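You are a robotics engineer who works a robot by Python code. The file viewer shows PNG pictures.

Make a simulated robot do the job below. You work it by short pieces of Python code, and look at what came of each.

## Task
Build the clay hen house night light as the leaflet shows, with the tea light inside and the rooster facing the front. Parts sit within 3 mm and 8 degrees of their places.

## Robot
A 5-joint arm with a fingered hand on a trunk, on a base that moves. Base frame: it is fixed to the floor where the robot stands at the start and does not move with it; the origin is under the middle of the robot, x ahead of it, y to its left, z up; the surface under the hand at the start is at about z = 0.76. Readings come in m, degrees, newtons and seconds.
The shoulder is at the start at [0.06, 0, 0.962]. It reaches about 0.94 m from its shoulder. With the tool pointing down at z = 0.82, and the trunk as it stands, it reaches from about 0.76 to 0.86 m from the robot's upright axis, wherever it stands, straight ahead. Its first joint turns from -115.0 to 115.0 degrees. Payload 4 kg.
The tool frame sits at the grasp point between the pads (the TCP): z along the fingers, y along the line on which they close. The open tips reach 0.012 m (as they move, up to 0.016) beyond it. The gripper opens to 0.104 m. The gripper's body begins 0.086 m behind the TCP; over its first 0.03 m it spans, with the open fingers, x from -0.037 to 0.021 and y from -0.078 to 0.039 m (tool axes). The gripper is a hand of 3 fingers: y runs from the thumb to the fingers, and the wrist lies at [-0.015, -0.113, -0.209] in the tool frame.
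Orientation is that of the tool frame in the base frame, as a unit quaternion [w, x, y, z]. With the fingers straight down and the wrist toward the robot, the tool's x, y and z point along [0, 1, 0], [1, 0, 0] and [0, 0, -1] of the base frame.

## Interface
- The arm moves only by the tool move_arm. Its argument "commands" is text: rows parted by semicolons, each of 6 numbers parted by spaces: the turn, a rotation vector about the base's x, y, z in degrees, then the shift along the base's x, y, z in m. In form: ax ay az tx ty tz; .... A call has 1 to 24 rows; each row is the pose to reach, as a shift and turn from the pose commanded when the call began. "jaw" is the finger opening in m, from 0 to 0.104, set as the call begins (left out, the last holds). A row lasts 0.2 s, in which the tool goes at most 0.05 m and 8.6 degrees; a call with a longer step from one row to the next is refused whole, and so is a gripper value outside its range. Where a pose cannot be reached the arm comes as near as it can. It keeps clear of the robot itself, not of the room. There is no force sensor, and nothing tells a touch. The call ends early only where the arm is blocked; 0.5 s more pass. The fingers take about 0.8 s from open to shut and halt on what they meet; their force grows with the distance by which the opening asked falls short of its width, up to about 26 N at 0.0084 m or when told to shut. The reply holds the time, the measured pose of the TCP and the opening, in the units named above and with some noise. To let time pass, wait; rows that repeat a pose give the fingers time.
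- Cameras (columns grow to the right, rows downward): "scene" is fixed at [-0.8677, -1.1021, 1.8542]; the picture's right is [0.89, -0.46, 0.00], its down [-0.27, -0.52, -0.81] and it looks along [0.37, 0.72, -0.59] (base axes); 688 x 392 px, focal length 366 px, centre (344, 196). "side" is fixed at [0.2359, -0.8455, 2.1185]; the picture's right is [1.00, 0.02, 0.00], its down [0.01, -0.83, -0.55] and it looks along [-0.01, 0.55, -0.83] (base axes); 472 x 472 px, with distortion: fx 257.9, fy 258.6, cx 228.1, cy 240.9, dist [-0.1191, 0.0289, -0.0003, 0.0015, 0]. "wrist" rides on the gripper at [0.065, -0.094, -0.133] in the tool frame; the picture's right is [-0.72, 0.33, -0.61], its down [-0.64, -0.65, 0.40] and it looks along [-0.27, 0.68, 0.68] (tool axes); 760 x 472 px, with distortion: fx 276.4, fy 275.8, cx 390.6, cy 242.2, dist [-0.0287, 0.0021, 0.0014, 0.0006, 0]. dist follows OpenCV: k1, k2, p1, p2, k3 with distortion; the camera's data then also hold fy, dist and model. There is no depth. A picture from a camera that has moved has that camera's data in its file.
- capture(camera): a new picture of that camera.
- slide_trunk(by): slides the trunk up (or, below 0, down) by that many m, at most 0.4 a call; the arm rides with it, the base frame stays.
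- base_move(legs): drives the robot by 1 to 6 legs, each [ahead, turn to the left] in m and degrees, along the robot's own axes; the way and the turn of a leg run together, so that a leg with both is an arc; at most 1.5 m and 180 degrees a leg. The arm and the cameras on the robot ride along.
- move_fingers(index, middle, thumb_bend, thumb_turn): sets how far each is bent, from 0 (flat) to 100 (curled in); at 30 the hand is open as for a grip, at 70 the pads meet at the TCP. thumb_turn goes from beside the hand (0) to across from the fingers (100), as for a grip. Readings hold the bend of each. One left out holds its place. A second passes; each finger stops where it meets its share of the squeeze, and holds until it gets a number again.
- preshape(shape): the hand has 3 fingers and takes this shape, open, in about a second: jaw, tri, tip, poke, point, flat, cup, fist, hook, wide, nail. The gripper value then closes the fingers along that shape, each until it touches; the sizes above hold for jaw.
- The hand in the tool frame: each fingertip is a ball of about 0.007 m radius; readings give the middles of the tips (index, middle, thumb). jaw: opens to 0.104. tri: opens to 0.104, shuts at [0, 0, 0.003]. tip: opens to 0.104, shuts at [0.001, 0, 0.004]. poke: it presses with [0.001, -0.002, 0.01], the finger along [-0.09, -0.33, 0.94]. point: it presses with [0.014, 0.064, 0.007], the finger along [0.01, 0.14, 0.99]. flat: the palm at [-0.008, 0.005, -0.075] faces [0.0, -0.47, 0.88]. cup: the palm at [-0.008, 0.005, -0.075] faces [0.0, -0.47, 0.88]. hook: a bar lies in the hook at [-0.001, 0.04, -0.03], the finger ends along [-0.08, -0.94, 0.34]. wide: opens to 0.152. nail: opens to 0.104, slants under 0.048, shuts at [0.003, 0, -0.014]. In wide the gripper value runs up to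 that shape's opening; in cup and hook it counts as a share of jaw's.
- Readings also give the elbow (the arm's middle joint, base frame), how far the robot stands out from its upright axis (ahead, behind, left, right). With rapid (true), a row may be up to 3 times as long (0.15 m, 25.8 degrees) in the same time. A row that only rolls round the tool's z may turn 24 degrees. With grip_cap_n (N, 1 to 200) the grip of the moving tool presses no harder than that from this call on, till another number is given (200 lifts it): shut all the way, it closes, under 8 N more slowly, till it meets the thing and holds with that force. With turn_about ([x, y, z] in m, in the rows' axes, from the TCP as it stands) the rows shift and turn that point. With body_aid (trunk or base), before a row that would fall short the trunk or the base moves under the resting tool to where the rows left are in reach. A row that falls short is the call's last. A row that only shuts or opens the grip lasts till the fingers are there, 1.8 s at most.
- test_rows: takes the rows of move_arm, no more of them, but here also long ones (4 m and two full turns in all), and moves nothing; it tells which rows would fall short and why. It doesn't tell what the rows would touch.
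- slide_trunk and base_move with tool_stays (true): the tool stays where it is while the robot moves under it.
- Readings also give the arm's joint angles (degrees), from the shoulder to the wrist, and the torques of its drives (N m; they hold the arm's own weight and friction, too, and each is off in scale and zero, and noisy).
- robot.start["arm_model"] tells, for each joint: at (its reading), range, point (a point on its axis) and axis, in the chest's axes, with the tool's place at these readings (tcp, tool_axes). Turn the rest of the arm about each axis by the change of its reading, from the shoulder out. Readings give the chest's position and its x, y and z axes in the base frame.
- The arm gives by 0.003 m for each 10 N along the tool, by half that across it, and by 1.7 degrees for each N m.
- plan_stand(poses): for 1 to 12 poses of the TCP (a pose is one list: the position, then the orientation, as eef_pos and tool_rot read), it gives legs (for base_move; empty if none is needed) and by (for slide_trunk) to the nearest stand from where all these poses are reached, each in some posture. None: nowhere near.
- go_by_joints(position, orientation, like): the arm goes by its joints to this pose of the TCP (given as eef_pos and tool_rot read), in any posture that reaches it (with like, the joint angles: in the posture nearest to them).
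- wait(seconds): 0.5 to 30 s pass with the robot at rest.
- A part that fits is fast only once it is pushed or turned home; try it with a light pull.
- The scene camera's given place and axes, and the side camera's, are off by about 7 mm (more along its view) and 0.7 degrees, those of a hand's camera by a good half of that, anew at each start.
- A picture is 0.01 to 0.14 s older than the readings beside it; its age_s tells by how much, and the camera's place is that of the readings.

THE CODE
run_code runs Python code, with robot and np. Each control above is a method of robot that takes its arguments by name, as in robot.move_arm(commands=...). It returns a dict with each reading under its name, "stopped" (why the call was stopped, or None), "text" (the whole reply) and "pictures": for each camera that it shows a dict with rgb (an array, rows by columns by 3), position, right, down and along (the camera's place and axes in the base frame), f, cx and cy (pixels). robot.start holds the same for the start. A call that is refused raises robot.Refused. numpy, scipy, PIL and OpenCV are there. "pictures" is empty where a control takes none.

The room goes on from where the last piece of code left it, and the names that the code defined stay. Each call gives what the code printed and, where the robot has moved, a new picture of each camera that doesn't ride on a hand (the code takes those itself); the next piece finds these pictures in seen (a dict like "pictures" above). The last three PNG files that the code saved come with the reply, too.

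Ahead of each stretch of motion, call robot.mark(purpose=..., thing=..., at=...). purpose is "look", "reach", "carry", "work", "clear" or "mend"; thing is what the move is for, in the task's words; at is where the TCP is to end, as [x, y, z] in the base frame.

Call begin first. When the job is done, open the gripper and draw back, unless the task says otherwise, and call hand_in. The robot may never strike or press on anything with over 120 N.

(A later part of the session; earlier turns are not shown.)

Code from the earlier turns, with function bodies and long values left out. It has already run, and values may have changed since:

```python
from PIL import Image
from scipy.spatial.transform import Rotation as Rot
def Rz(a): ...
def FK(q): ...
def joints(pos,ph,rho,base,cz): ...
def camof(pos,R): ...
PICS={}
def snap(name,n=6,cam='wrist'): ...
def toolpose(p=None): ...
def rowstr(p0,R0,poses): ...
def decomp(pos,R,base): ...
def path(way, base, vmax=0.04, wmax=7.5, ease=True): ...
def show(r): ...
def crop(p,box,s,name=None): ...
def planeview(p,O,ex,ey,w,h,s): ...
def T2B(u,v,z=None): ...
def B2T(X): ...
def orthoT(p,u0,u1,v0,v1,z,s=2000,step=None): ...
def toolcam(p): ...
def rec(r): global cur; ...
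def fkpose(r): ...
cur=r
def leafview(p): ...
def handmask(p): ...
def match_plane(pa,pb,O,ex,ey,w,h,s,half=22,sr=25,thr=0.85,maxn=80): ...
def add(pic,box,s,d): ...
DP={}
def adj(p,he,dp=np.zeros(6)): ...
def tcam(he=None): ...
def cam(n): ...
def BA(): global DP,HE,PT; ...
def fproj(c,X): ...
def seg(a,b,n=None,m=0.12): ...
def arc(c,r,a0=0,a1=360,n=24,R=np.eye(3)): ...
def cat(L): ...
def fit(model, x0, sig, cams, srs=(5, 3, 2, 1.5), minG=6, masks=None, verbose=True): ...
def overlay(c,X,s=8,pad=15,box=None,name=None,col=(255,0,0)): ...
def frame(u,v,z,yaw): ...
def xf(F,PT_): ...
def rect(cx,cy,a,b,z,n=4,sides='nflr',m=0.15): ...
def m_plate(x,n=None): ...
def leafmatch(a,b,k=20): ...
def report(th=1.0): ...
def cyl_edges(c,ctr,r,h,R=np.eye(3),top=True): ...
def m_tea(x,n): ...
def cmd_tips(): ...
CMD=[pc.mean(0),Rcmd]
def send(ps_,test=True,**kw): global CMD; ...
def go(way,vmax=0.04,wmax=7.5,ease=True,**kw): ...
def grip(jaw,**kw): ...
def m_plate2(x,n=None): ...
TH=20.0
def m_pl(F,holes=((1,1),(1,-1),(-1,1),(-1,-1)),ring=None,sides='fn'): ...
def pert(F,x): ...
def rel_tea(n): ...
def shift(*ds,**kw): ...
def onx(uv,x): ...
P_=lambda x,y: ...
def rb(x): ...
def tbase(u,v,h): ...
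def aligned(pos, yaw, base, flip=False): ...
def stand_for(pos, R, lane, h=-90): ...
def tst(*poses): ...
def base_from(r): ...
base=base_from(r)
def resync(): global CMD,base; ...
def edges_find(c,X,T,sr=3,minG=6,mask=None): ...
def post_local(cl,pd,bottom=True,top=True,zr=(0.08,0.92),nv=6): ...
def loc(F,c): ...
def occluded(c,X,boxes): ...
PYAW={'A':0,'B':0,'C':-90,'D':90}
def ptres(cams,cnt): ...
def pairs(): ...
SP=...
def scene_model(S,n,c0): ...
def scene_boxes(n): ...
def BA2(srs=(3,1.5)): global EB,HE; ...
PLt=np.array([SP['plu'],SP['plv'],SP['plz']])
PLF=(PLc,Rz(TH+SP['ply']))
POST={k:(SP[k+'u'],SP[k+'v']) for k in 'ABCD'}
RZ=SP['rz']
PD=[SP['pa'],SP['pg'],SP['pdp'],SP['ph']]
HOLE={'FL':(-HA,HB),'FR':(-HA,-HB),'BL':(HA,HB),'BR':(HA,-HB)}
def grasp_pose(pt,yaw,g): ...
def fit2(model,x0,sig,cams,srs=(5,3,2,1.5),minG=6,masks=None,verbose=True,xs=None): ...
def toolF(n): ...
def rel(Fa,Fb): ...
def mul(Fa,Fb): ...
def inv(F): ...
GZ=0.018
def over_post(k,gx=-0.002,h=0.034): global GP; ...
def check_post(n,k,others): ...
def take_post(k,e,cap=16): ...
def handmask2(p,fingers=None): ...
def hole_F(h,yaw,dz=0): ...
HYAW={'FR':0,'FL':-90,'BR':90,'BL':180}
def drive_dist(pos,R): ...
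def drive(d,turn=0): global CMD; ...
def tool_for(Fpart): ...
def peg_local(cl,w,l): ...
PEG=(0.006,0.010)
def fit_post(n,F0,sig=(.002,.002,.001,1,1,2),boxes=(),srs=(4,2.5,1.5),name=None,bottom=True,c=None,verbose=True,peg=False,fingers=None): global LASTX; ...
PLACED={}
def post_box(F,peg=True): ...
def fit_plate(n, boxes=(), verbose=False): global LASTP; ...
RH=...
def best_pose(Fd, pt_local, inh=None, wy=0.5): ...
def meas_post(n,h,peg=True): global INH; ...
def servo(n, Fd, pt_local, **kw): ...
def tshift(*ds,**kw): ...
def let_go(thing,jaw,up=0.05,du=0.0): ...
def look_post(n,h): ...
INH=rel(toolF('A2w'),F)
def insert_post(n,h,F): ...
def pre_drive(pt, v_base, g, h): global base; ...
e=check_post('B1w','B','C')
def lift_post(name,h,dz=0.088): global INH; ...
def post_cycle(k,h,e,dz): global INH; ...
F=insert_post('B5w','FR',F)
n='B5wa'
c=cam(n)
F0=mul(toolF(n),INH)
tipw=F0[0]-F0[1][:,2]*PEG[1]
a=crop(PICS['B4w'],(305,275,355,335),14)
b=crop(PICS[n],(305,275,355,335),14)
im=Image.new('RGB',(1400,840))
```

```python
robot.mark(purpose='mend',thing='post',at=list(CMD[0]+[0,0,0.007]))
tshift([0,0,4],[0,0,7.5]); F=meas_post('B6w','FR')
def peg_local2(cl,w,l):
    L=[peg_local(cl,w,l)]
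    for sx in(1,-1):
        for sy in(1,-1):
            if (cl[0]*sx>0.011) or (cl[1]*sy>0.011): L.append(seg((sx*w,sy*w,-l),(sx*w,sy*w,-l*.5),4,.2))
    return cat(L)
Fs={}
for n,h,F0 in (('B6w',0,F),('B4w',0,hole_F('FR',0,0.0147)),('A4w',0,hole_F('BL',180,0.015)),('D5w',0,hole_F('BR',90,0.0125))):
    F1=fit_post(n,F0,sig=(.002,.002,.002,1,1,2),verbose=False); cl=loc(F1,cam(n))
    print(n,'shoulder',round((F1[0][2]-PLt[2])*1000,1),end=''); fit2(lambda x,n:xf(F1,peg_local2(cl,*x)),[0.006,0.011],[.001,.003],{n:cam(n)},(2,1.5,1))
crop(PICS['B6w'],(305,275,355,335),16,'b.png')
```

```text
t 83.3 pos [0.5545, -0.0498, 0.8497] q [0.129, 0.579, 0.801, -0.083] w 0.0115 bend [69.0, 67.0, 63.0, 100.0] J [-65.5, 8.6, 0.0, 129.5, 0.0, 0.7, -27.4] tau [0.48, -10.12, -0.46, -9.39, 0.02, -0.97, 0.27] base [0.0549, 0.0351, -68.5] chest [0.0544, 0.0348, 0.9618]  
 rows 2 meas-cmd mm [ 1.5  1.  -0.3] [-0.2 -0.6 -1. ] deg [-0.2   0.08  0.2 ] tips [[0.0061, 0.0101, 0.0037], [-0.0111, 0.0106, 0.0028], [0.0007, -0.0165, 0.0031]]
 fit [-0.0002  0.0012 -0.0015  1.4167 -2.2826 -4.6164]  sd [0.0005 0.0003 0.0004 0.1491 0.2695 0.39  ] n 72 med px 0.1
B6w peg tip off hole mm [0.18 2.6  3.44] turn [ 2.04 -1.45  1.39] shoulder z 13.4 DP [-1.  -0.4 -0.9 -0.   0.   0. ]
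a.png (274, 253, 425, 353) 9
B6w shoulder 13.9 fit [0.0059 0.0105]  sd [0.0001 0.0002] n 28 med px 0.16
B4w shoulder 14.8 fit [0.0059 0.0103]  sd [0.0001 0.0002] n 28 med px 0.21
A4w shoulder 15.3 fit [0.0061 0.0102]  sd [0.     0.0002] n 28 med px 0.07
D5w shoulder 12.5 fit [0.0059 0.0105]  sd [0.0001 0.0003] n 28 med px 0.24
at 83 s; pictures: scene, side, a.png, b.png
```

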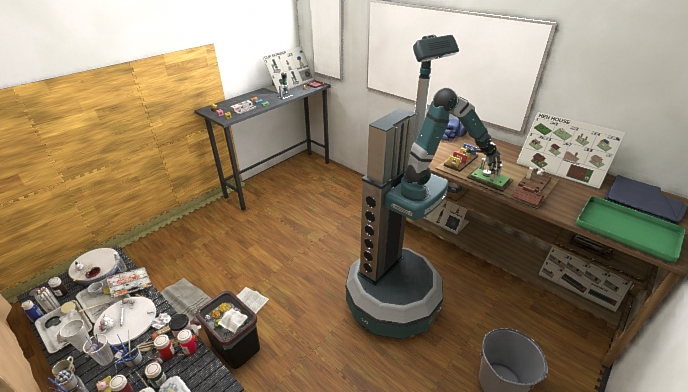

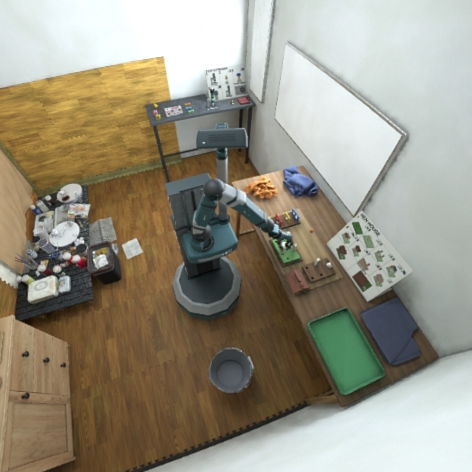

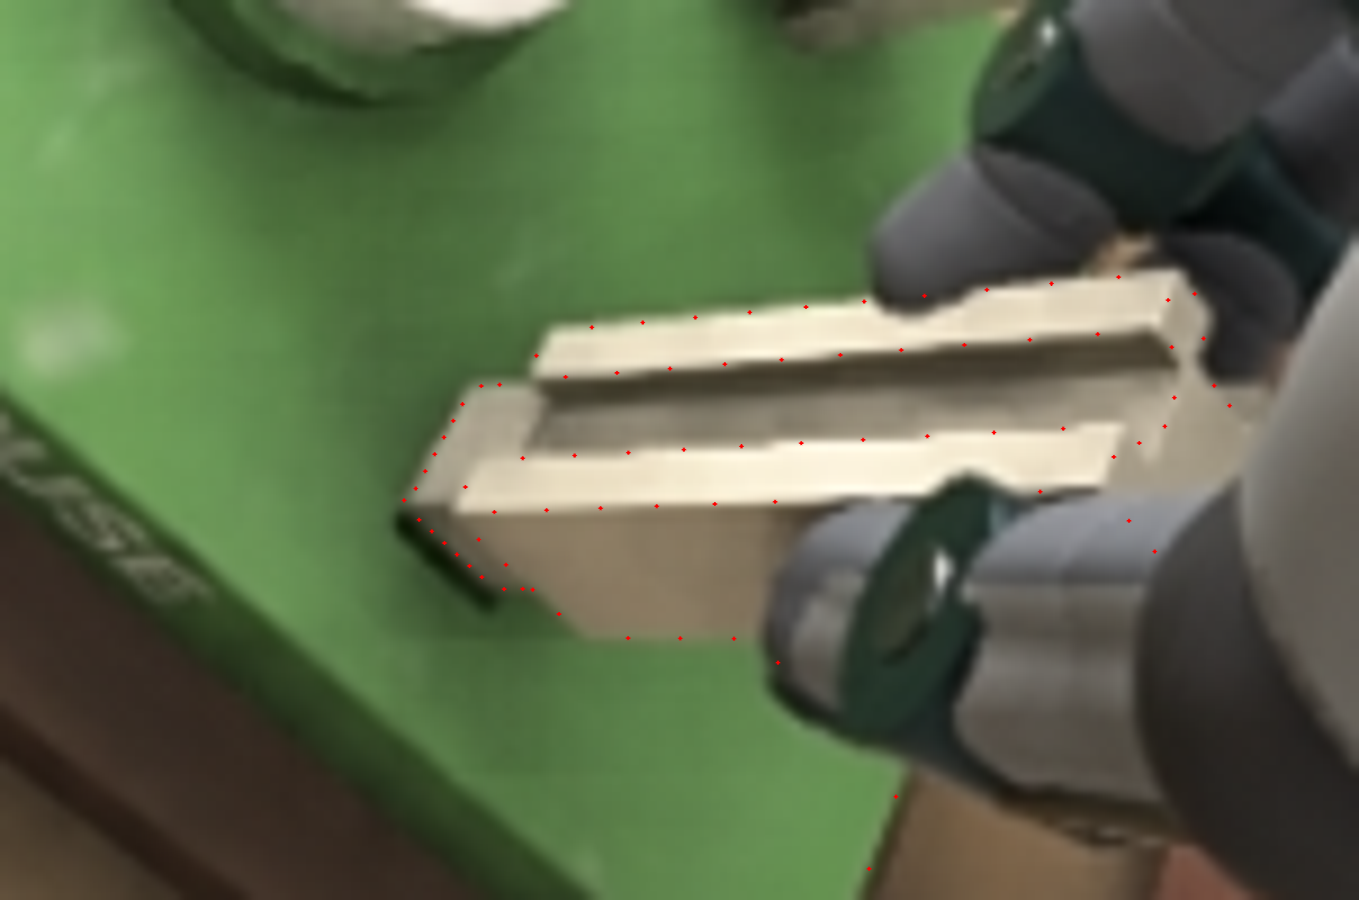

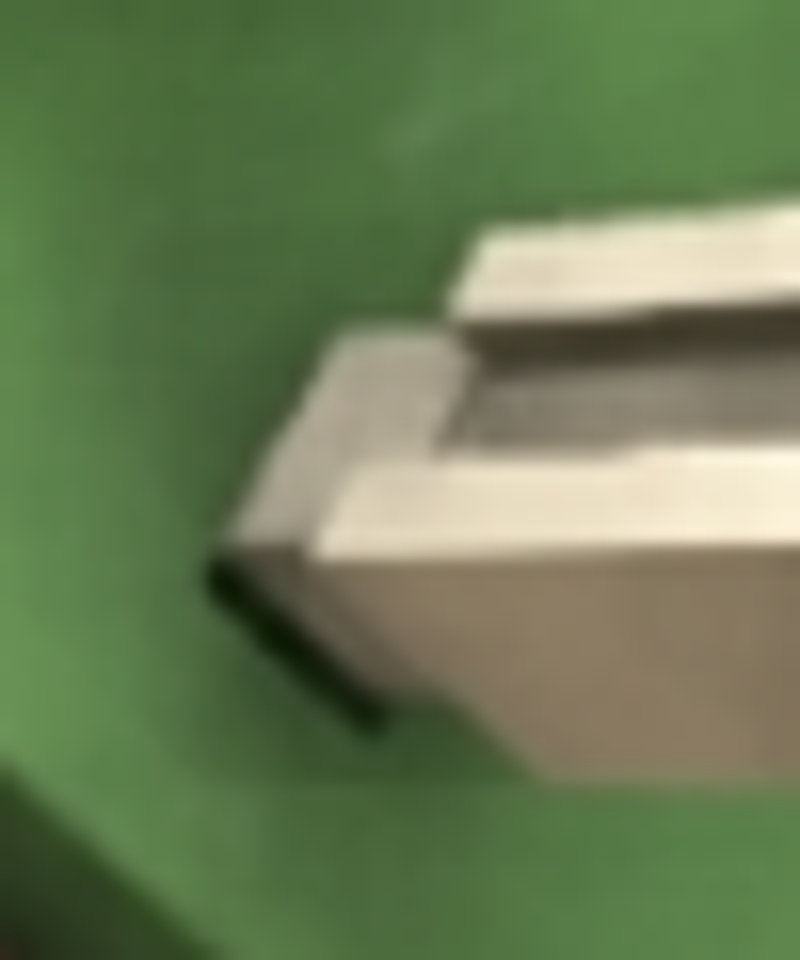

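```python
def fit_plate(n,boxes=(),verbose=False,extra=None):
    global LASTP
    DP[n]=np.zeros(6); c=cam(n); cl=loc(PLF,c); S=SP; w,l,r=S['pw'],S['pl'],S['pr']
    L=[rect(*HOLE[h],S['hs'],S['hs'],0,4,m=.22) for h in HOLE if h not in PLACED]
    L+=[seg((w,l,0),(w,-r,0),24,.03),seg((-w,l,0),(-w,-r,0),24,.03),seg((-w,l,0),(w,l,0),14,.04),seg((-w,-r,0),(w,-r,0),14,.04),rect(*RH[:2],RH[2],RH[2],0,3,m=.25)]
    L=[xf(PLF,cat(L))]+[xf(F,post_local(loc(F,c),PD,nv=5)) for F in PLACED.values()]
    if extra is not None: L.append(extra)
    X,T=cat(L)
    bx=list(boxes)+[(PLF,(-.022,-.022,0),(.022,.022,.017))]+[(F,(-.005,-.005,0),(.005,.005,.06)) for F in PLACED.values()]
    keep=~occluded(c,X,bx); low=X[:,2]<PLt[2]+1e-4; keep&=~(low&occluded(c,X,[post_box(F,False) for F in PLACED.values()]))
    X,T=X[keep],T[keep]; t=toolpose(PICS[n])[0]
    def mod(x,n_):
        R=Rot.from_rotvec(np.radians(x[3:])).as_matrix(); return (X-t-x[:3]/1000)@R+t,T@R
    m=handmask2(PICS[n],True)
    x=fit2(mod,np.zeros(6),[1.2]*3+[.12]*3,{n:c},(3,2,1.5),8,{n:m},verbose); DP[n]=x
    uv=fproj(cam(n),X).astype(int); LASTP=X[m[np.clip(uv[:,1],0,471),np.clip(uv[:,0],0,759)]==0]
for h in PLACED: PLACED[h]=(np.r_[PLACED[h][0][:2],PLt[2]],PLACED[h][1])
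PEG=(0.006,0.0103)
for n,F0 in (('B4w',hole_F('FR',0,0.0147)),('B5wa',hole_F('FR',6,0.012)),('B6w',F)):
    fit_plate(n,[post_box(F0)],True); F1=fit_post(n,F0,sig=(.003,.003,.003,2,2,3),peg=True)
    G=rel((hole_F('FR',0)[0],PLF[1]),F1); I=rel(toolF(n),F1); r_=F1[0]-cam(n)['position']
    print(n,(G[0]-G[1][:,2]*PEG[1])*1000,Rot.from_matrix(G[1]).as_rotvec(degrees=True),'in tool',I[0]+I[1]@[0,0,PD[3]-GZ],'ray',B2T(r_/-r_[2]),'tool',toolF(n)[0],PICS[n]['reading']['eef_pos'])
overlay(cam(n),LASTP,name='c.png')
```

```text
fit [-1.8096 -0.315  -1.5321 -0.1676 -0.2078 -0.0255]  sd [0.0886 0.0641 0.109  0.0512 0.0751 0.0438] n 152 med px 0.12
 fit [ 0.0014  0.0007 -0.0005 -0.3248 -0.3112 -0.178 ]  sd [0.0007 0.0004 0.0006 0.1765 0.3768 0.3768] n 73 med px 0.1
B4w [ 1.7234 -0.1424  3.8754] [-0.4117 -0.1812 -0.178 ] in tool [-0.0029 -0.0023  0.0037] ray [ 0.6176 -0.7408 -1.    ] tool [ 0.5569 -0.0478  0.85  ] [0.5561, -0.0475, 0.8514]
 fit [-1.3151 -0.2125 -0.6071 -0.2282 -0.275   0.0575]  sd [0.0894 0.0645 0.1229 0.0528 0.0754 0.046 ] n 151 med px 0.14
 fit [-0.0005 -0.0002 -0.0006  0.9871  1.2349  0.5778]  sd [0.0007 0.0003 0.0006 0.1746 0.338  0.388 ] n 70 med px 0.1
B5wa [-1.2047  1.1919  1.1486] [1.3922 0.751  6.5774] in tool [-0.0038 -0.0032  0.0028] ray [ 0.6141 -0.7432 -1.    ] tool [ 0.5558 -0.048   0.8461] [0.5564, -0.0483, 0.8474]
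 fit [-0.8675 -0.5069 -1.5163 -0.121  -0.2408 -0.0529]  sd [0.0882 0.0656 0.1185 0.0514 0.0768 0.0456] n 151 med px 0.12
 fit [-0.0004  0.0001 -0.0001 -0.3028 -0.6642 -0.5141]  sd [0.0006 0.0003 0.0006 0.1702 0.3114 0.3773] n 72 med px 0.09
B6w [0.3422 2.3877 3.0025] [ 1.5201 -1.9753  0.8922] in tool [-0.0021 -0.0037  0.0033] ray [ 0.6127 -0.7237 -1.    ] tool [ 0.5554 -0.0486  0.8489] [0.5545, -0.0498, 0.8497]
c.png (176, 98, 428, 383) 4
at 83 s; pictures: c.png
```

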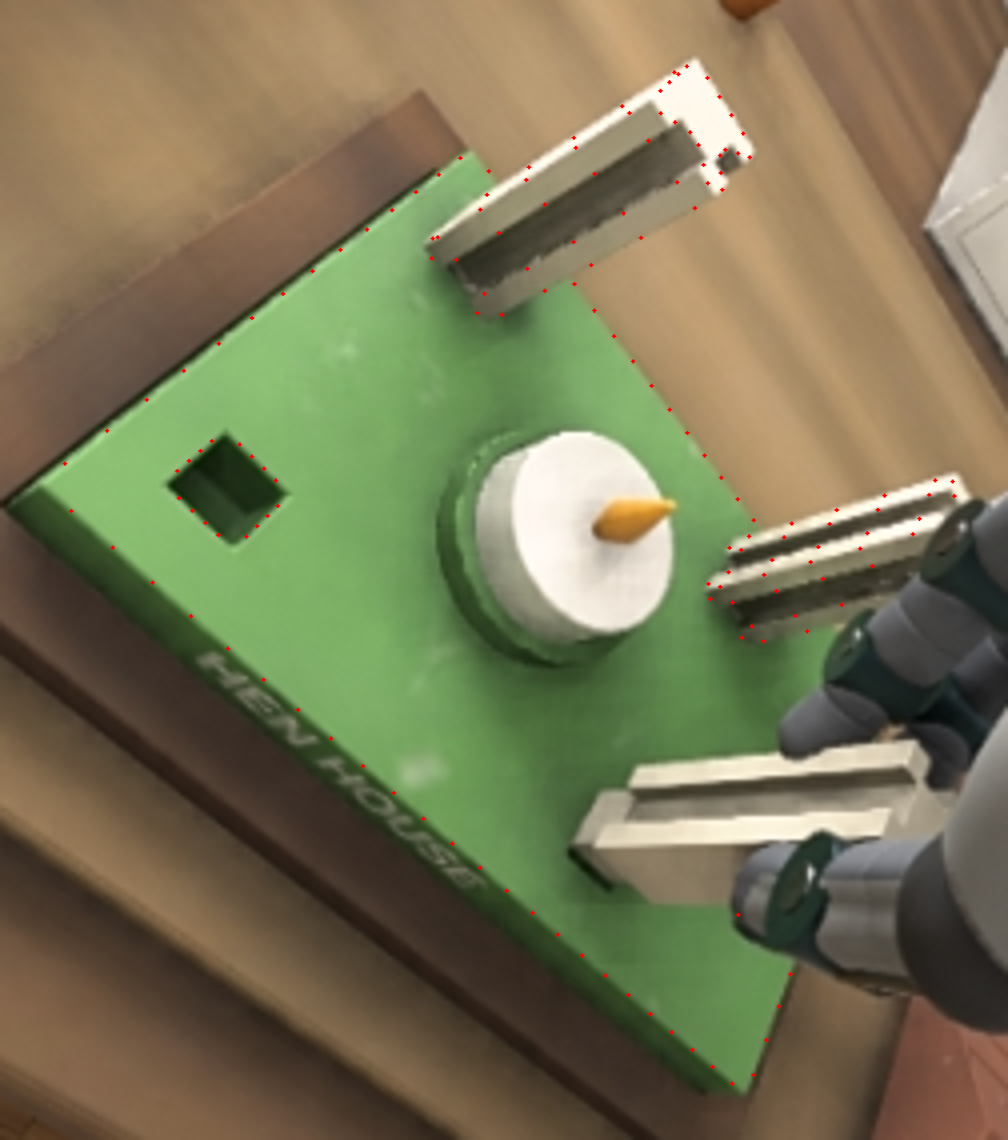

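```python
DB=0.0011
def meas_post(n,h,peg=True,new=True):
    global INH
    if new: snap(n,3)
    Fg=mul(toolF(n),INH); fit_plate(n,[post_box(Fg)]); F=fit_post(n,mul(toolF(n),INH),sig=(.002,.002,.002,1.5,1.5,2),peg=peg,srs=(3,2,1.5),bottom=True)
    r_=F[0]-cam(n)['position']; F=(F[0]+r_/np.linalg.norm(r_)*DB,F[1]); INH=rel(toolF(n),F)
    G=rel((hole_F(h,0)[0],PLF[1]),F); tip=G[0]-G[1][:,2]*PEG[1]; rv=Rot.from_matrix(G[1]@Rz(-HYAW[h])).as_rotvec(degrees=True)
    print(n,'peg tip off hole mm',(tip*1000).round(2),'turn',rv.round(2),'shoulder z',round(G[0][2]*1000,1),'DP',DP[n].round(1))
    uv=fproj(cam(n),LASTX); overlay(cam(n),np.vstack([LASTX,LASTP]),box=(int(uv[:,0].min()-45),int(uv[:,1].min()-30),int(uv[:,0].max()+15),int(uv[:,1].max()+30)),s=9,name='a.png')
    return F
F=meas_post('B6w','FR',new=False)
def servo(n,Fd,pt_local,wy=0.5):
    # wanted change of the seen part, as a change of the commanded pose
    global INH
    Fn=mul(toolF(n),INH); inh=rel(CMD,Fn); return best_pose(Fd,np.array(pt_local,float),inh,wy)
w=servo('B6w',hole_F('FR',0,0.0103+0.0018),[0,0,-PEG[1]]); print(B2T(np.array(w[:3])-CMD[0])*1000)
go([w]); F=meas_post('B7w','FR')
```

```text
fit [-0.0004  0.0002  0.0004 -0.1743 -0.3792 -0.4254]  sd [0.0006 0.0003 0.0005 0.1646 0.2961 0.3736] n 72 med px 0.09
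B6w peg tip off hole mm [0.87 1.76 2.12] turn [ 1.55 -1.94  0.91] shoulder z 12.4 DP [-0.9 -0.5 -1.5 -0.1 -0.2 -0.1]
a.png (274, 253, 425, 353) 9
 rest of turn [ 0.83 -0.36  2.51] joints [-66.   9. 128.   2. -29.]
[ 0.6626 -0.9384 -0.384 ]
t 83.9 pos [0.5555, -0.0492, 0.8491] q [0.127, 0.565, 0.81, -0.096] w 0.011 bend [67.0, 67.0, 63.0, 100.0] J [-65.7, 9.2, 0.0, 128.5, 0.0, 2.2, -29.2] tau [0.48, -10.44, -0.53, -9.22, 0.03, -0.79, 0.15] base [0.0549, 0.0351, -68.5] chest [0.0563, 0.0349, 0.9628]  
 rows 1 meas-cmd mm [ 2.2  0.8 -2.1] [-0.2  0.6 -1.2] deg [-0.09 -0.09  0.2 ] tips [[0.0044, 0.0105, 0.0043], [-0.0111, 0.0106, 0.0028], [0.0007, -0.0165, 0.0031]]
 fit [-0.     -0.0004  0.0009 -0.5208 -1.1426 -4.4584]  sd [0.0007 0.0003 0.0006 0.1577 0.3423 0.4006] n 72 med px 0.1
B7w peg tip off hole mm [ 2.24 -1.11  1.1 ] turn [ 0.03 -1.34 -2.03] shoulder z 11.4 DP [-0.8  0.5 -0.6 -0.1 -0.1 -0.1]
a.png (276, 253, 426, 354) 9
at 84 s; pictures: scene, side, a.png
```

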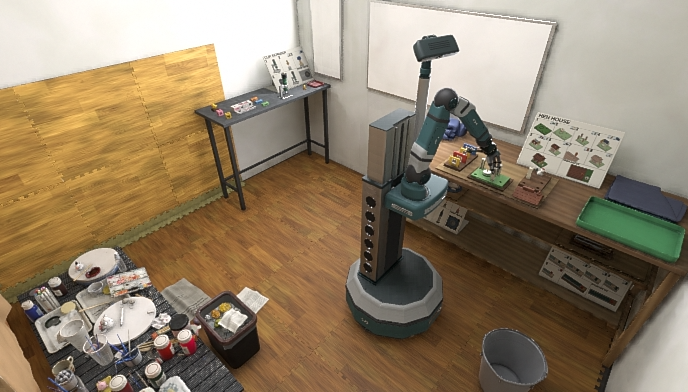

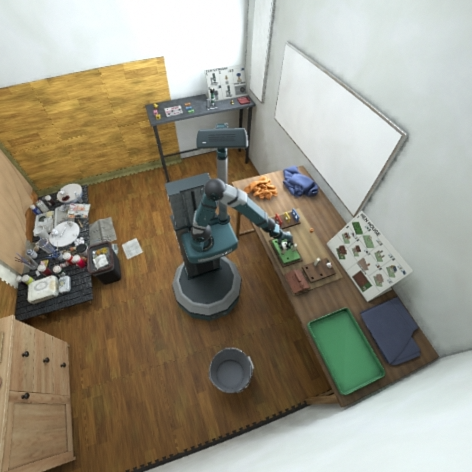

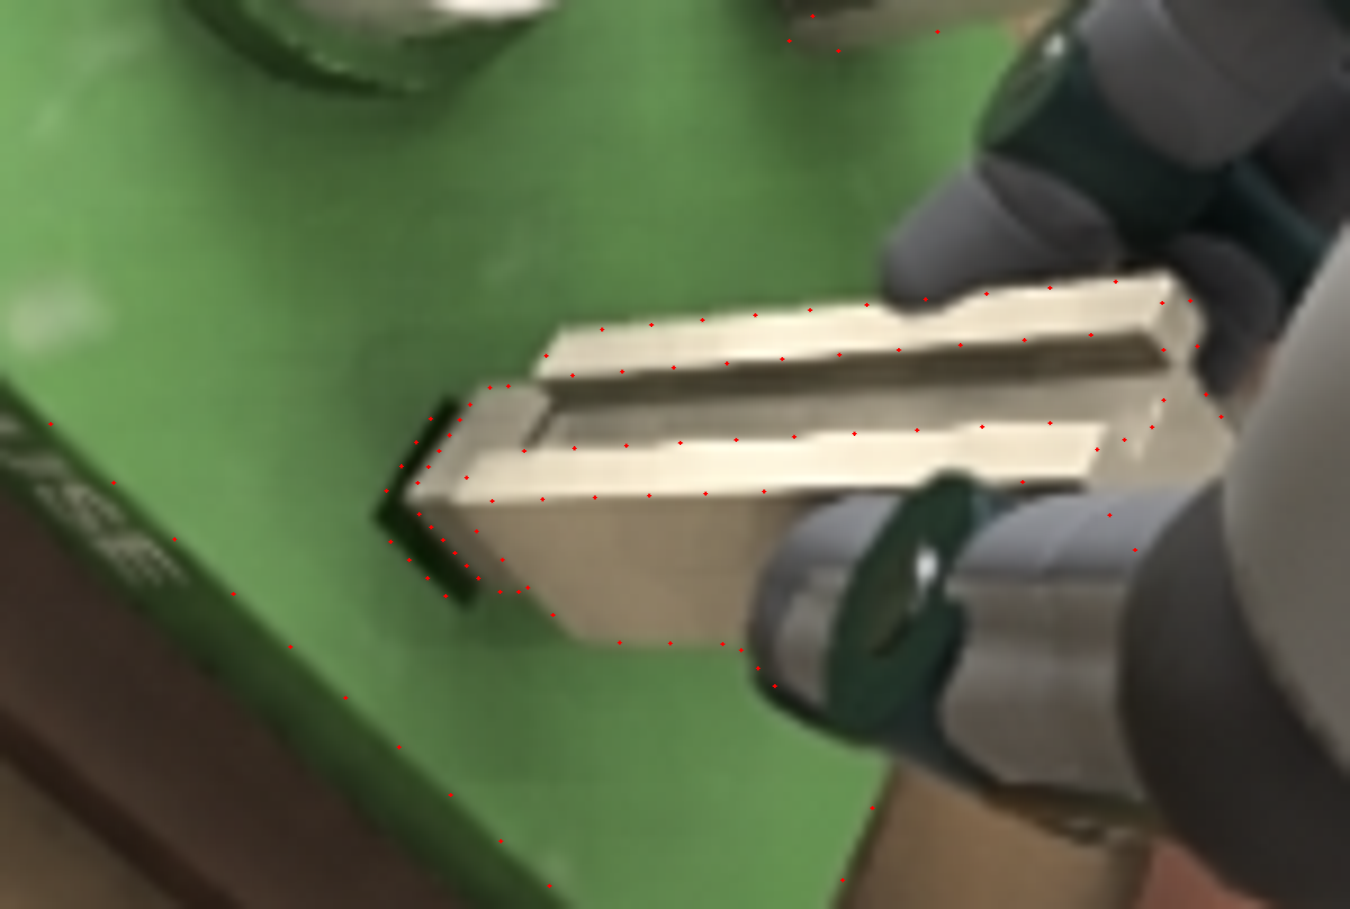

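```python
tshift([-2.2,1.1,0.3]); F=meas_post('B8w','FR')
```

```text
t 84.5 pos [0.5539, -0.0494, 0.8501] q [0.127, 0.565, 0.809, -0.095] w 0.0109 bend [67.0, 67.0, 63.0, 100.0] J [-65.7, 8.7, 0.0, 129.0, 0.0, 2.2, -29.1] tau [0.7, -10.08, -0.76, -8.71, 0.08, -0.88, 0.18] base [0.0549, 0.0351, -68.5] chest [0.0561, 0.0348, 0.9628]  
 rows 1 meas-cmd mm [ 2.2  0.9 -2.1] [ 0.7  0.1 -0.5] deg [-0.06 -0.01  0.  ] tips [[0.003, 0.0111, 0.0041], [-0.0111, 0.0106, 0.0028], [0.0007, -0.0165, 0.0031]]
 fit [-0.0003  0.0001  0.0006 -0.1768 -0.3615 -1.6944]  sd [0.0007 0.0003 0.0006 0.16   0.33   0.3777] n 72 med px 0.1
B8w peg tip off hole mm [ 0.08 -0.72  2.2 ] turn [-0.27 -1.67 -3.74] shoulder z 12.5 DP [-1.3  0.2  0.4 -0.1 -0.2  0. ]
a.png (277, 253, 424, 354) 9
at 84 s; pictures: scene, side, a.png
```

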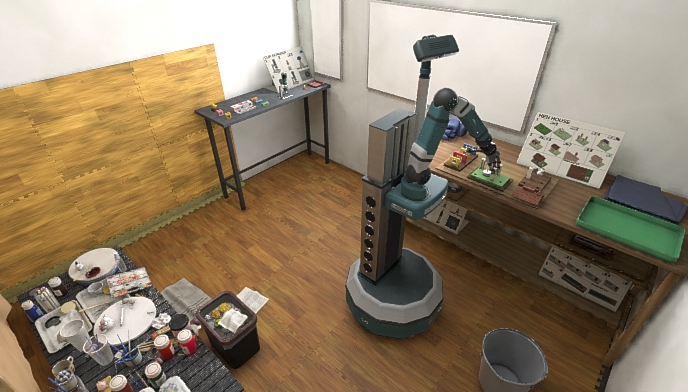

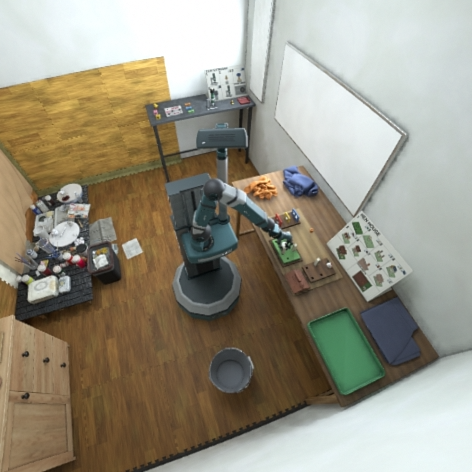

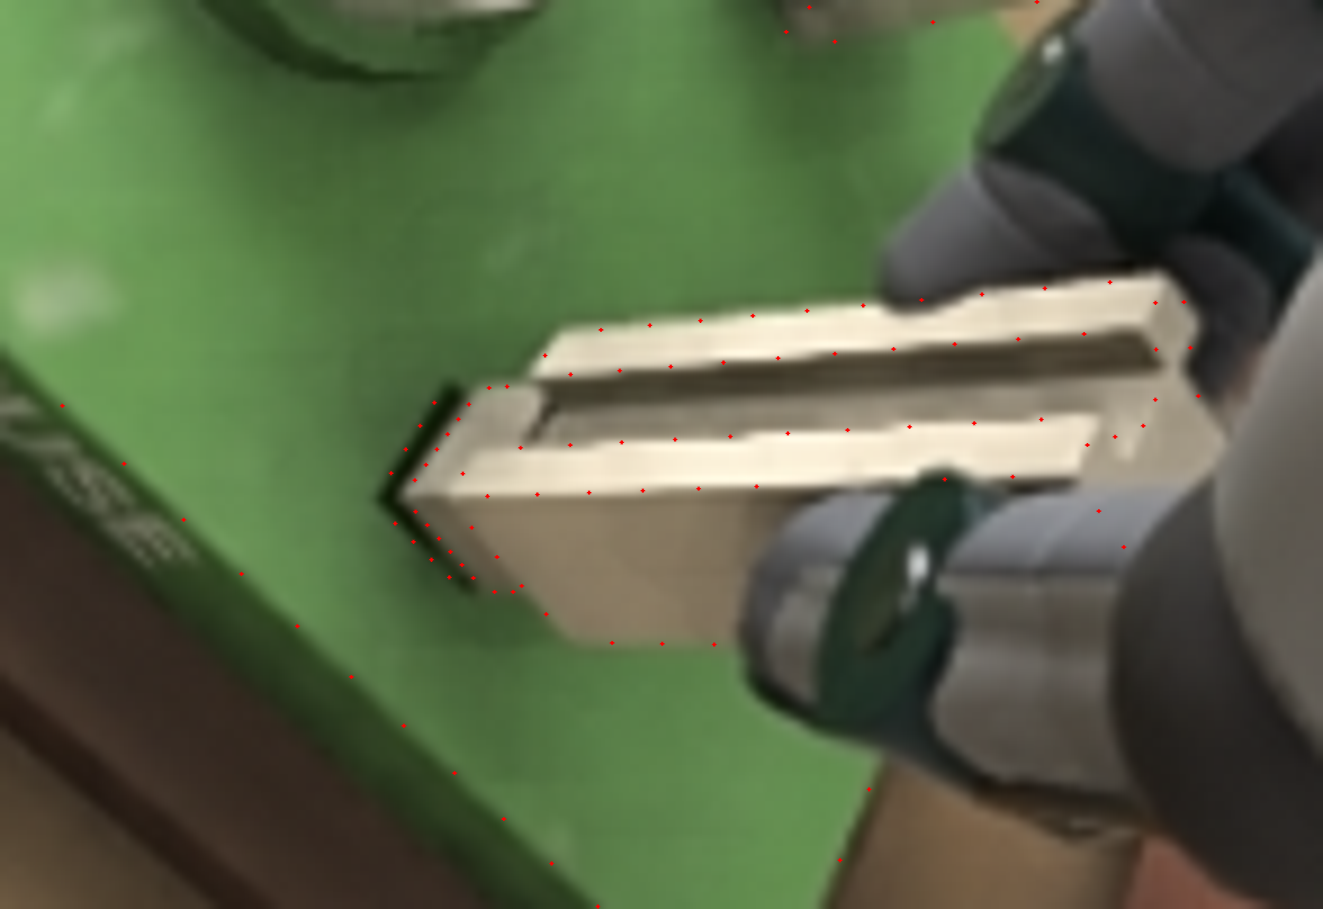

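```python
w=servo('B8w',hole_F('FR',0,0.0103+0.0018),[0,0,-PEG[1]],wy=1.5); print(B2T(np.array(w[:3])-CMD[0])*1000)
go([w]); F=meas_post('B9w','FR')
```

```text
rest of turn [-1.61  0.67 -0.51] joints [-66.   9. 128.   5. -33.]
[ 2.0854  2.1185 -0.5499]
t 85.0 pos [0.553, -0.0458, 0.8485] q [0.127, 0.541, 0.823, -0.115] w 0.011 bend [67.0, 67.0, 63.0, 100.0] J [-66.2, 9.2, 0.0, 127.8, 0.0, 4.4, -32.4] tau [0.57, -10.36, -0.67, -9.24, 0.03, -0.86, 0.13] base [0.0549, 0.0351, -68.5] chest [0.0562, 0.035, 0.9628]  
 rows 1 meas-cmd mm [ 0.6 -0.9 -1.9] [-1.5  1.  -1.5] deg [ 0.02 -0.19 -0.13] tips [[0.003, 0.0111, 0.0041], [-0.0111, 0.0106, 0.0028], [-0.0004, -0.0163, 0.0031]]
 fit [-0.0004  0.0001  0.0009 -0.1115  0.4773  1.0416]  sd [0.0007 0.0003 0.0006 0.1653 0.3664 0.3814] n 71 med px 0.13
B9w peg tip off hole mm [-0.65 -0.34  1.38] turn [-1.51  0.96  0.32] shoulder z 11.7 DP [-0.2  1.7 -0.4 -0.1 -0.2 -0. ]
a.png (277, 253, 426, 354) 9
at 85 s; pictures: scene, side, a.png
```

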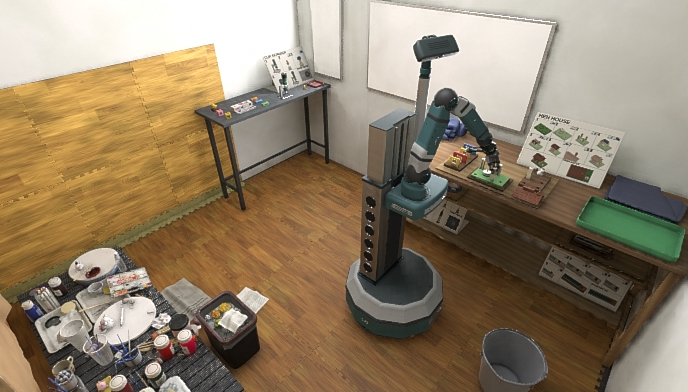

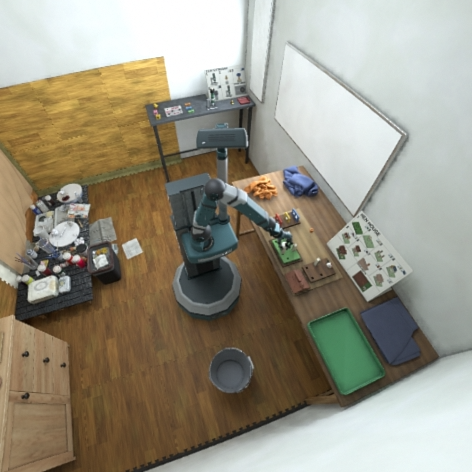

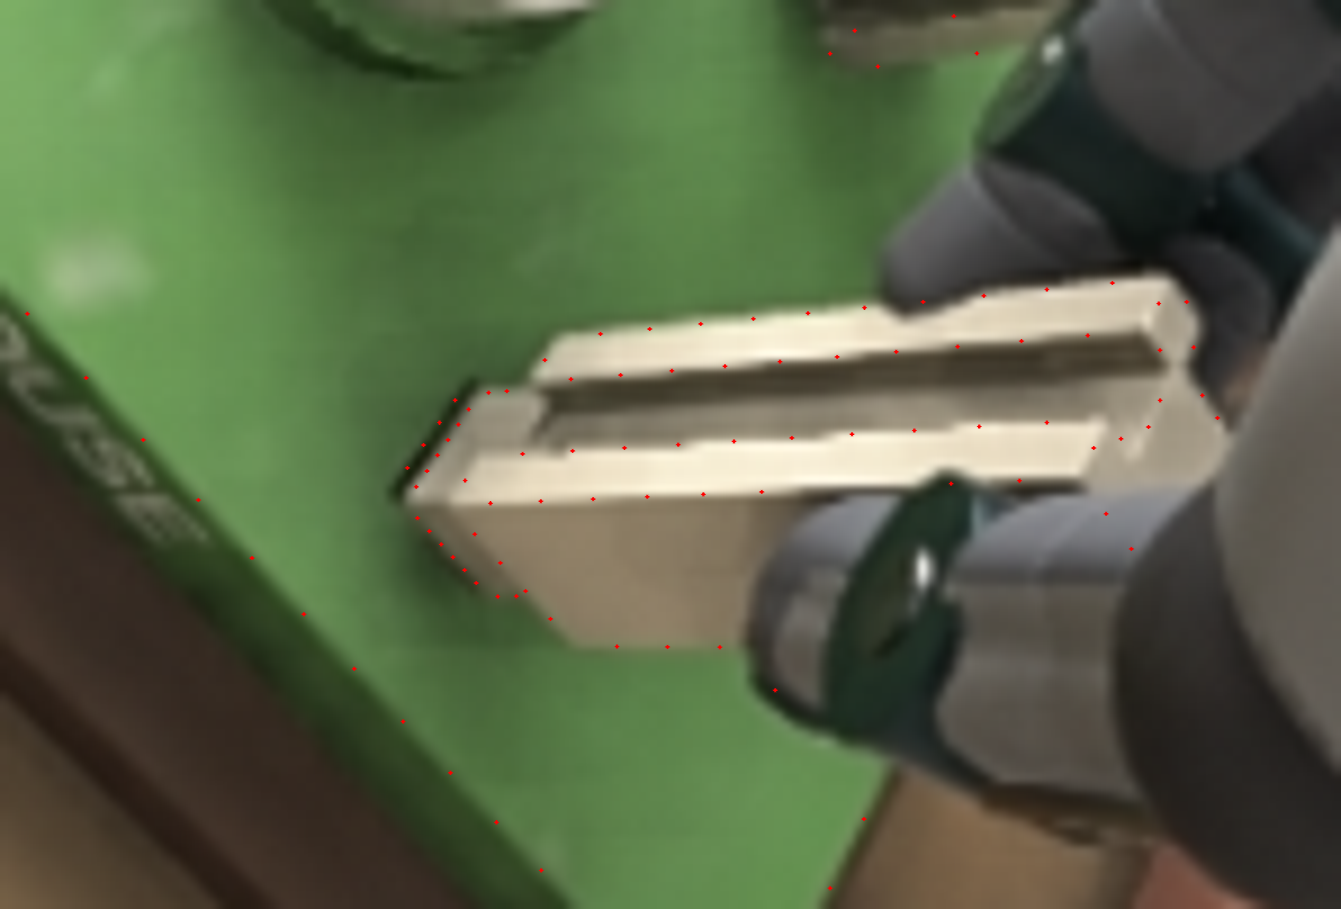

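```python
robot.mark(purpose='carry',thing='post',at=list(CMD[0]-[0,0,0.012]))
tshift([0.6,0.35,0],[0.6,0.35,-1.6],[0.6,0.35,-3.8]); F=meas_post('B10w','FR',peg=False)
```

```text
t 85.9 pos [0.5558, -0.0454, 0.8459] q [0.129, 0.541, 0.823, -0.113] w 0.0111 bend [67.0, 66.0, 63.0, 100.0] J [-66.3, 9.7, 0.0, 127.8, 0.0, 3.8, -32.3] tau [1.3, -8.13, -0.42, -7.23, 0.02, -0.33, 0.13] base [0.0549, 0.0351, -68.5] chest [0.0558, 0.0349, 0.9629]  
 rows 3 meas-cmd mm [0.8 0.2 0.7] [ 0.9  0.9 -0.3] deg [-0.04 -0.36 -0.23] tips [[0.0035, 0.0097, 0.004], [-0.0111, 0.0118, 0.0048], [-0.0024, -0.0159, 0.0024]]
 fit [-0.0007 -0.0001  0.0021 -0.1835  2.2084  3.6747]  sd [0.0007 0.0003 0.0006 0.235  0.4619 0.39  ] n 54 med px 0.11
B10w peg tip off hole mm [-1.2   0.15  0.64] turn [-1.01  2.87  4.05] shoulder z 10.9 DP [ 0.1  1.  -1.3 -0.  -0.2  0. ]
a.png (283, 253, 425, 355) 9
at 86 s; pictures: scene, side, a.png
```

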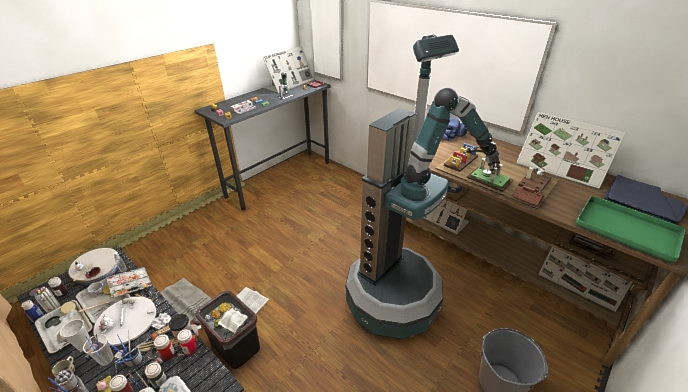

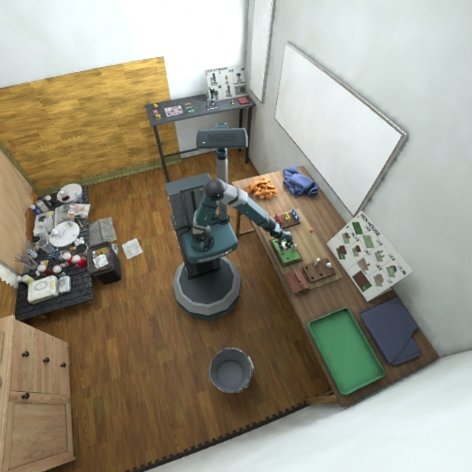

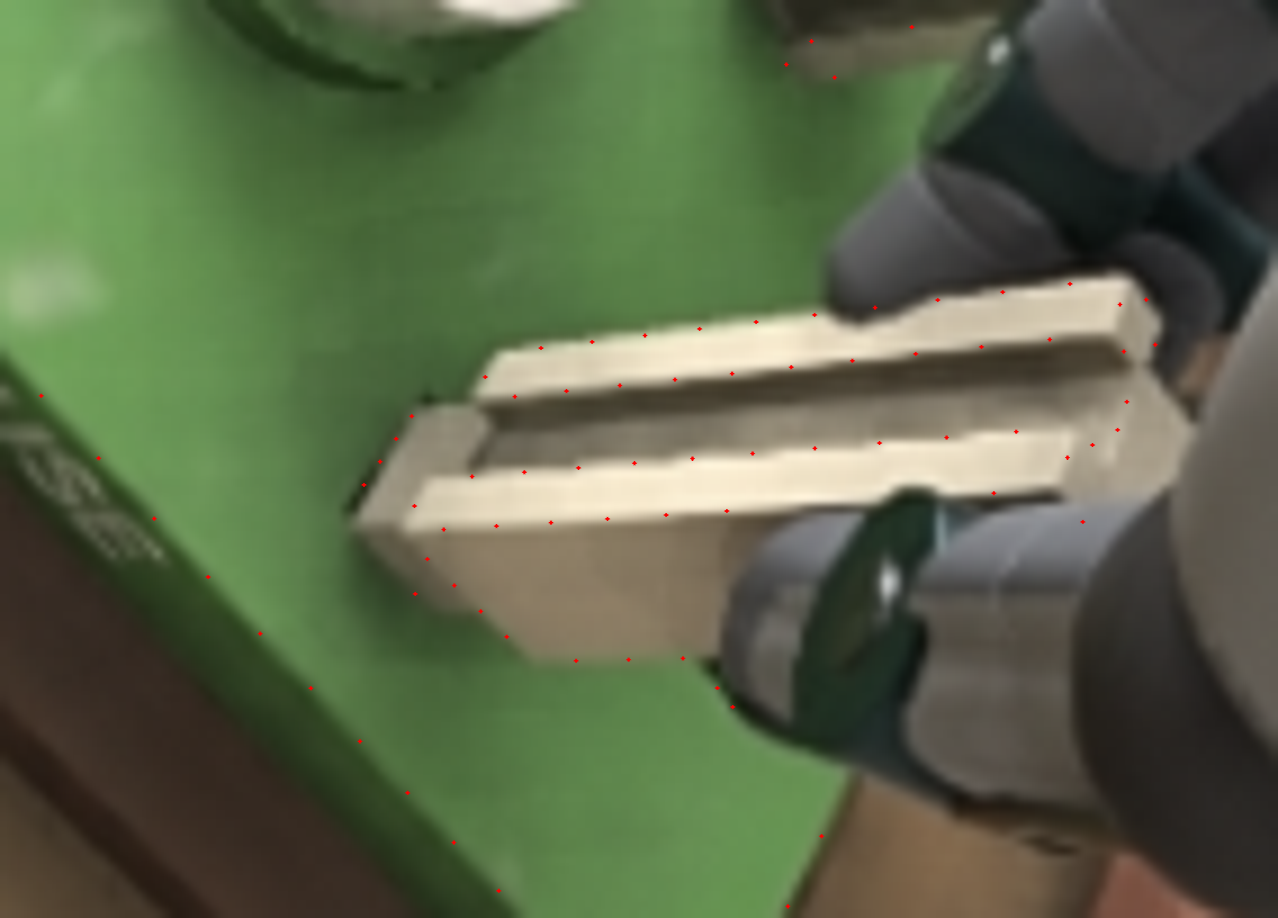

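```python
robot.mark(purpose='mend',thing='post',at=list(CMD[0]-[0,0,0.009]))
tshift([0,0,3.0],[0.2,0,3.6]); F=meas_post('B11w','FR')
```

```text
t 86.8 pos [0.5553, -0.0451, 0.8488] q [0.129, 0.541, 0.823, -0.114] w 0.011 bend [67.0, 66.0, 63.0, 100.0] J [-66.3, 9.5, 0.0, 127.6, 0.0, 4.3, -32.3] tau [0.37, -10.51, -0.95, -9.27, 0.02, -0.76, 0.13] base [0.0549, 0.0351, -68.5] chest [0.056, 0.0348, 0.9628]  
 rows 2 meas-cmd mm [ 0.5  1.6 -1.6] [ 0.2  1.1 -1. ] deg [ 0.09 -0.23 -0.23] tips [[0.0035, 0.0097, 0.004], [-0.0111, 0.0118, 0.0048], [-0.0024, -0.0159, 0.0024]]
 fit [-0.0005  0.0003  0.0003 -0.3566 -0.0881  0.3601]  sd [0.0006 0.0003 0.0006 0.1572 0.3449 0.3593] n 70 med px 0.07
B11w peg tip off hole mm [-1.13 -0.46  1.62] turn [-1.29  3.03  4.41] shoulder z 11.9 DP [ 0.4 -0.6 -1.1 -0.1 -0.2  0. ]
a.png (277, 253, 426, 356) 9
at 87 s; pictures: scene, side, a.png
```

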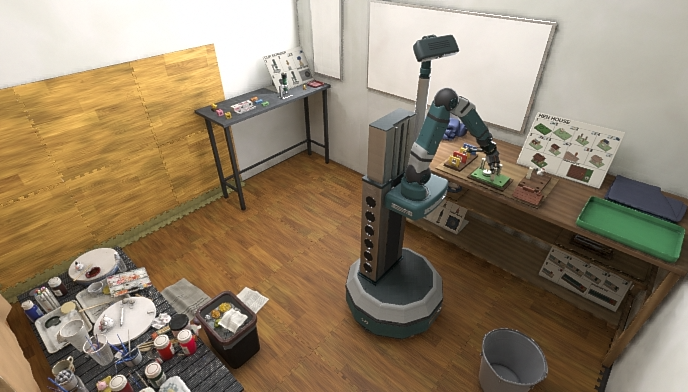

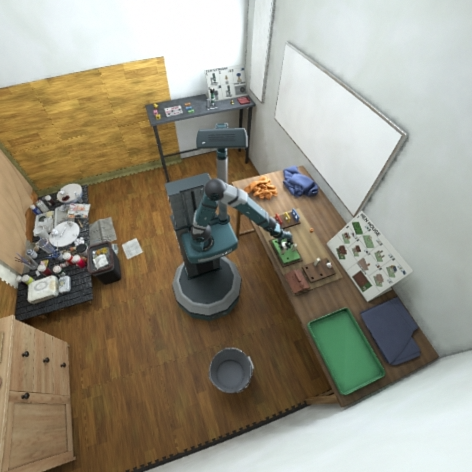

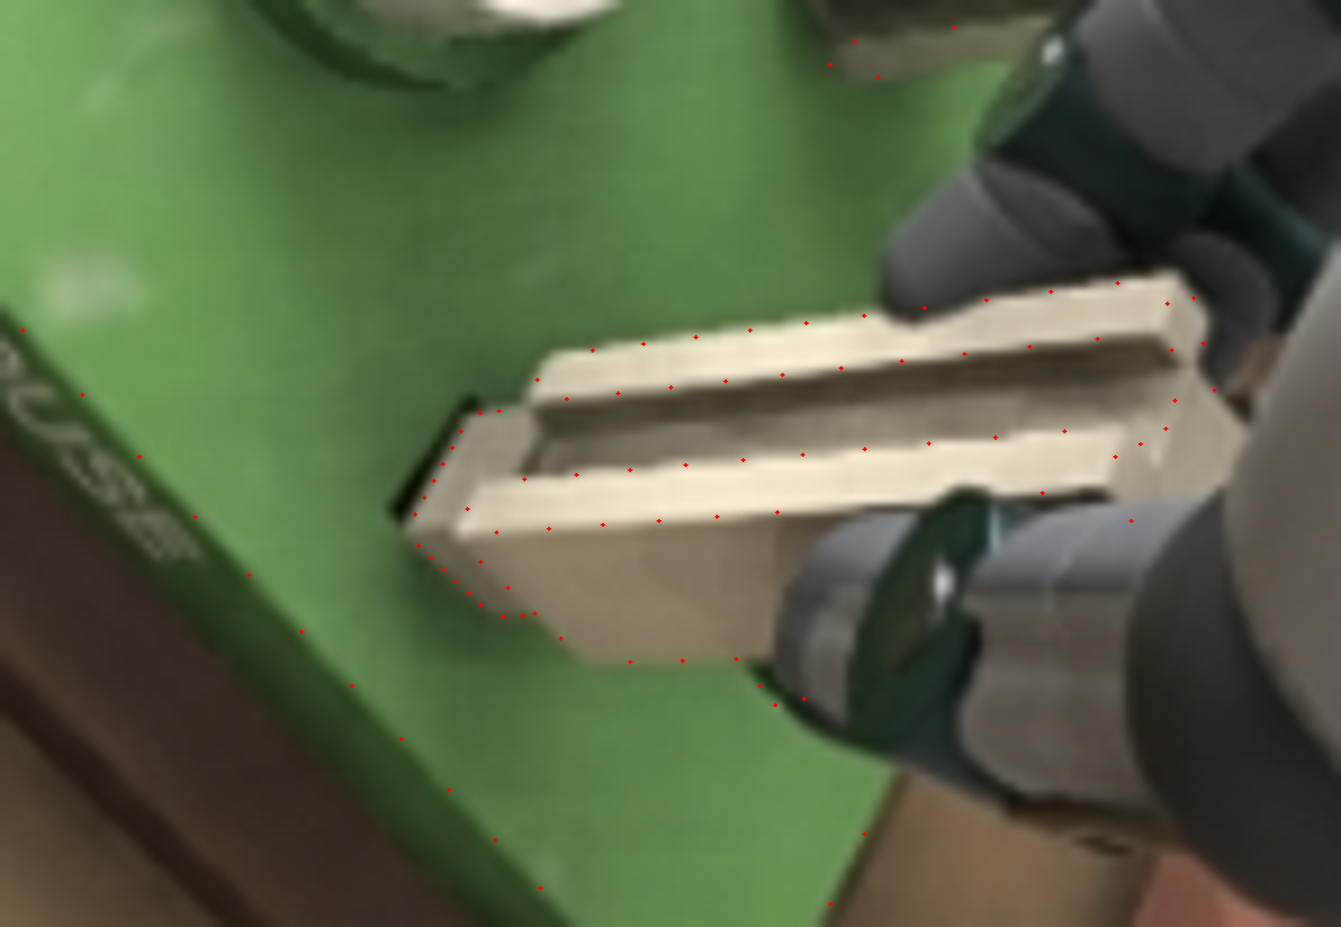

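```python
w=servo('B11w',hole_F('FR',0,0.0103+0.0028),[0,0,-PEG[1]],wy=1.0); print(B2T(np.array(w[:3])-CMD[0])*1000)
go([w],wmax=3.5); F=meas_post('B12w','FR')
```

```text
rest of turn [ 0.46 -0.19  0.36] joints [-66.   9. 129.   1. -28.]
[-1.7533 -1.5226  1.4906]
t 87.6 pos [0.5533, -0.0476, 0.8503] q [0.128, 0.572, 0.806, -0.089] w 0.011 bend [67.0, 66.0, 63.0, 100.0] J [-65.7, 8.6, 0.0, 129.2, 0.0, 1.6, -28.1] tau [1.09, -9.6, 0.53, -8.59, 0.09, -0.82, 0.13] base [0.0549, 0.0351, -68.5] chest [0.056, 0.0348, 0.9628]  
 rows 2 meas-cmd mm [ 1.5  0.6 -1.8] [-0.7  0.7 -1. ] deg [-0.06  0.1   0.1 ] tips [[0.0035, 0.0097, 0.004], [-0.0111, 0.0118, 0.0048], [-0.0024, -0.0159, 0.0024]]
 fit [-0.001   0.0005  0.0011  0.0103 -0.0533 -0.1057]  sd [0.0007 0.0003 0.0006 0.1715 0.335  0.3795] n 71 med px 0.08
B12w peg tip off hole mm [-0.94  0.27  3.63] turn [0.35 0.13 0.63] shoulder z 13.9 DP [-0.9  0.4 -0.4 -0.2 -0.2  0. ]
a.png (277, 253, 426, 356) 9
at 88 s; pictures: scene, side, a.png
```

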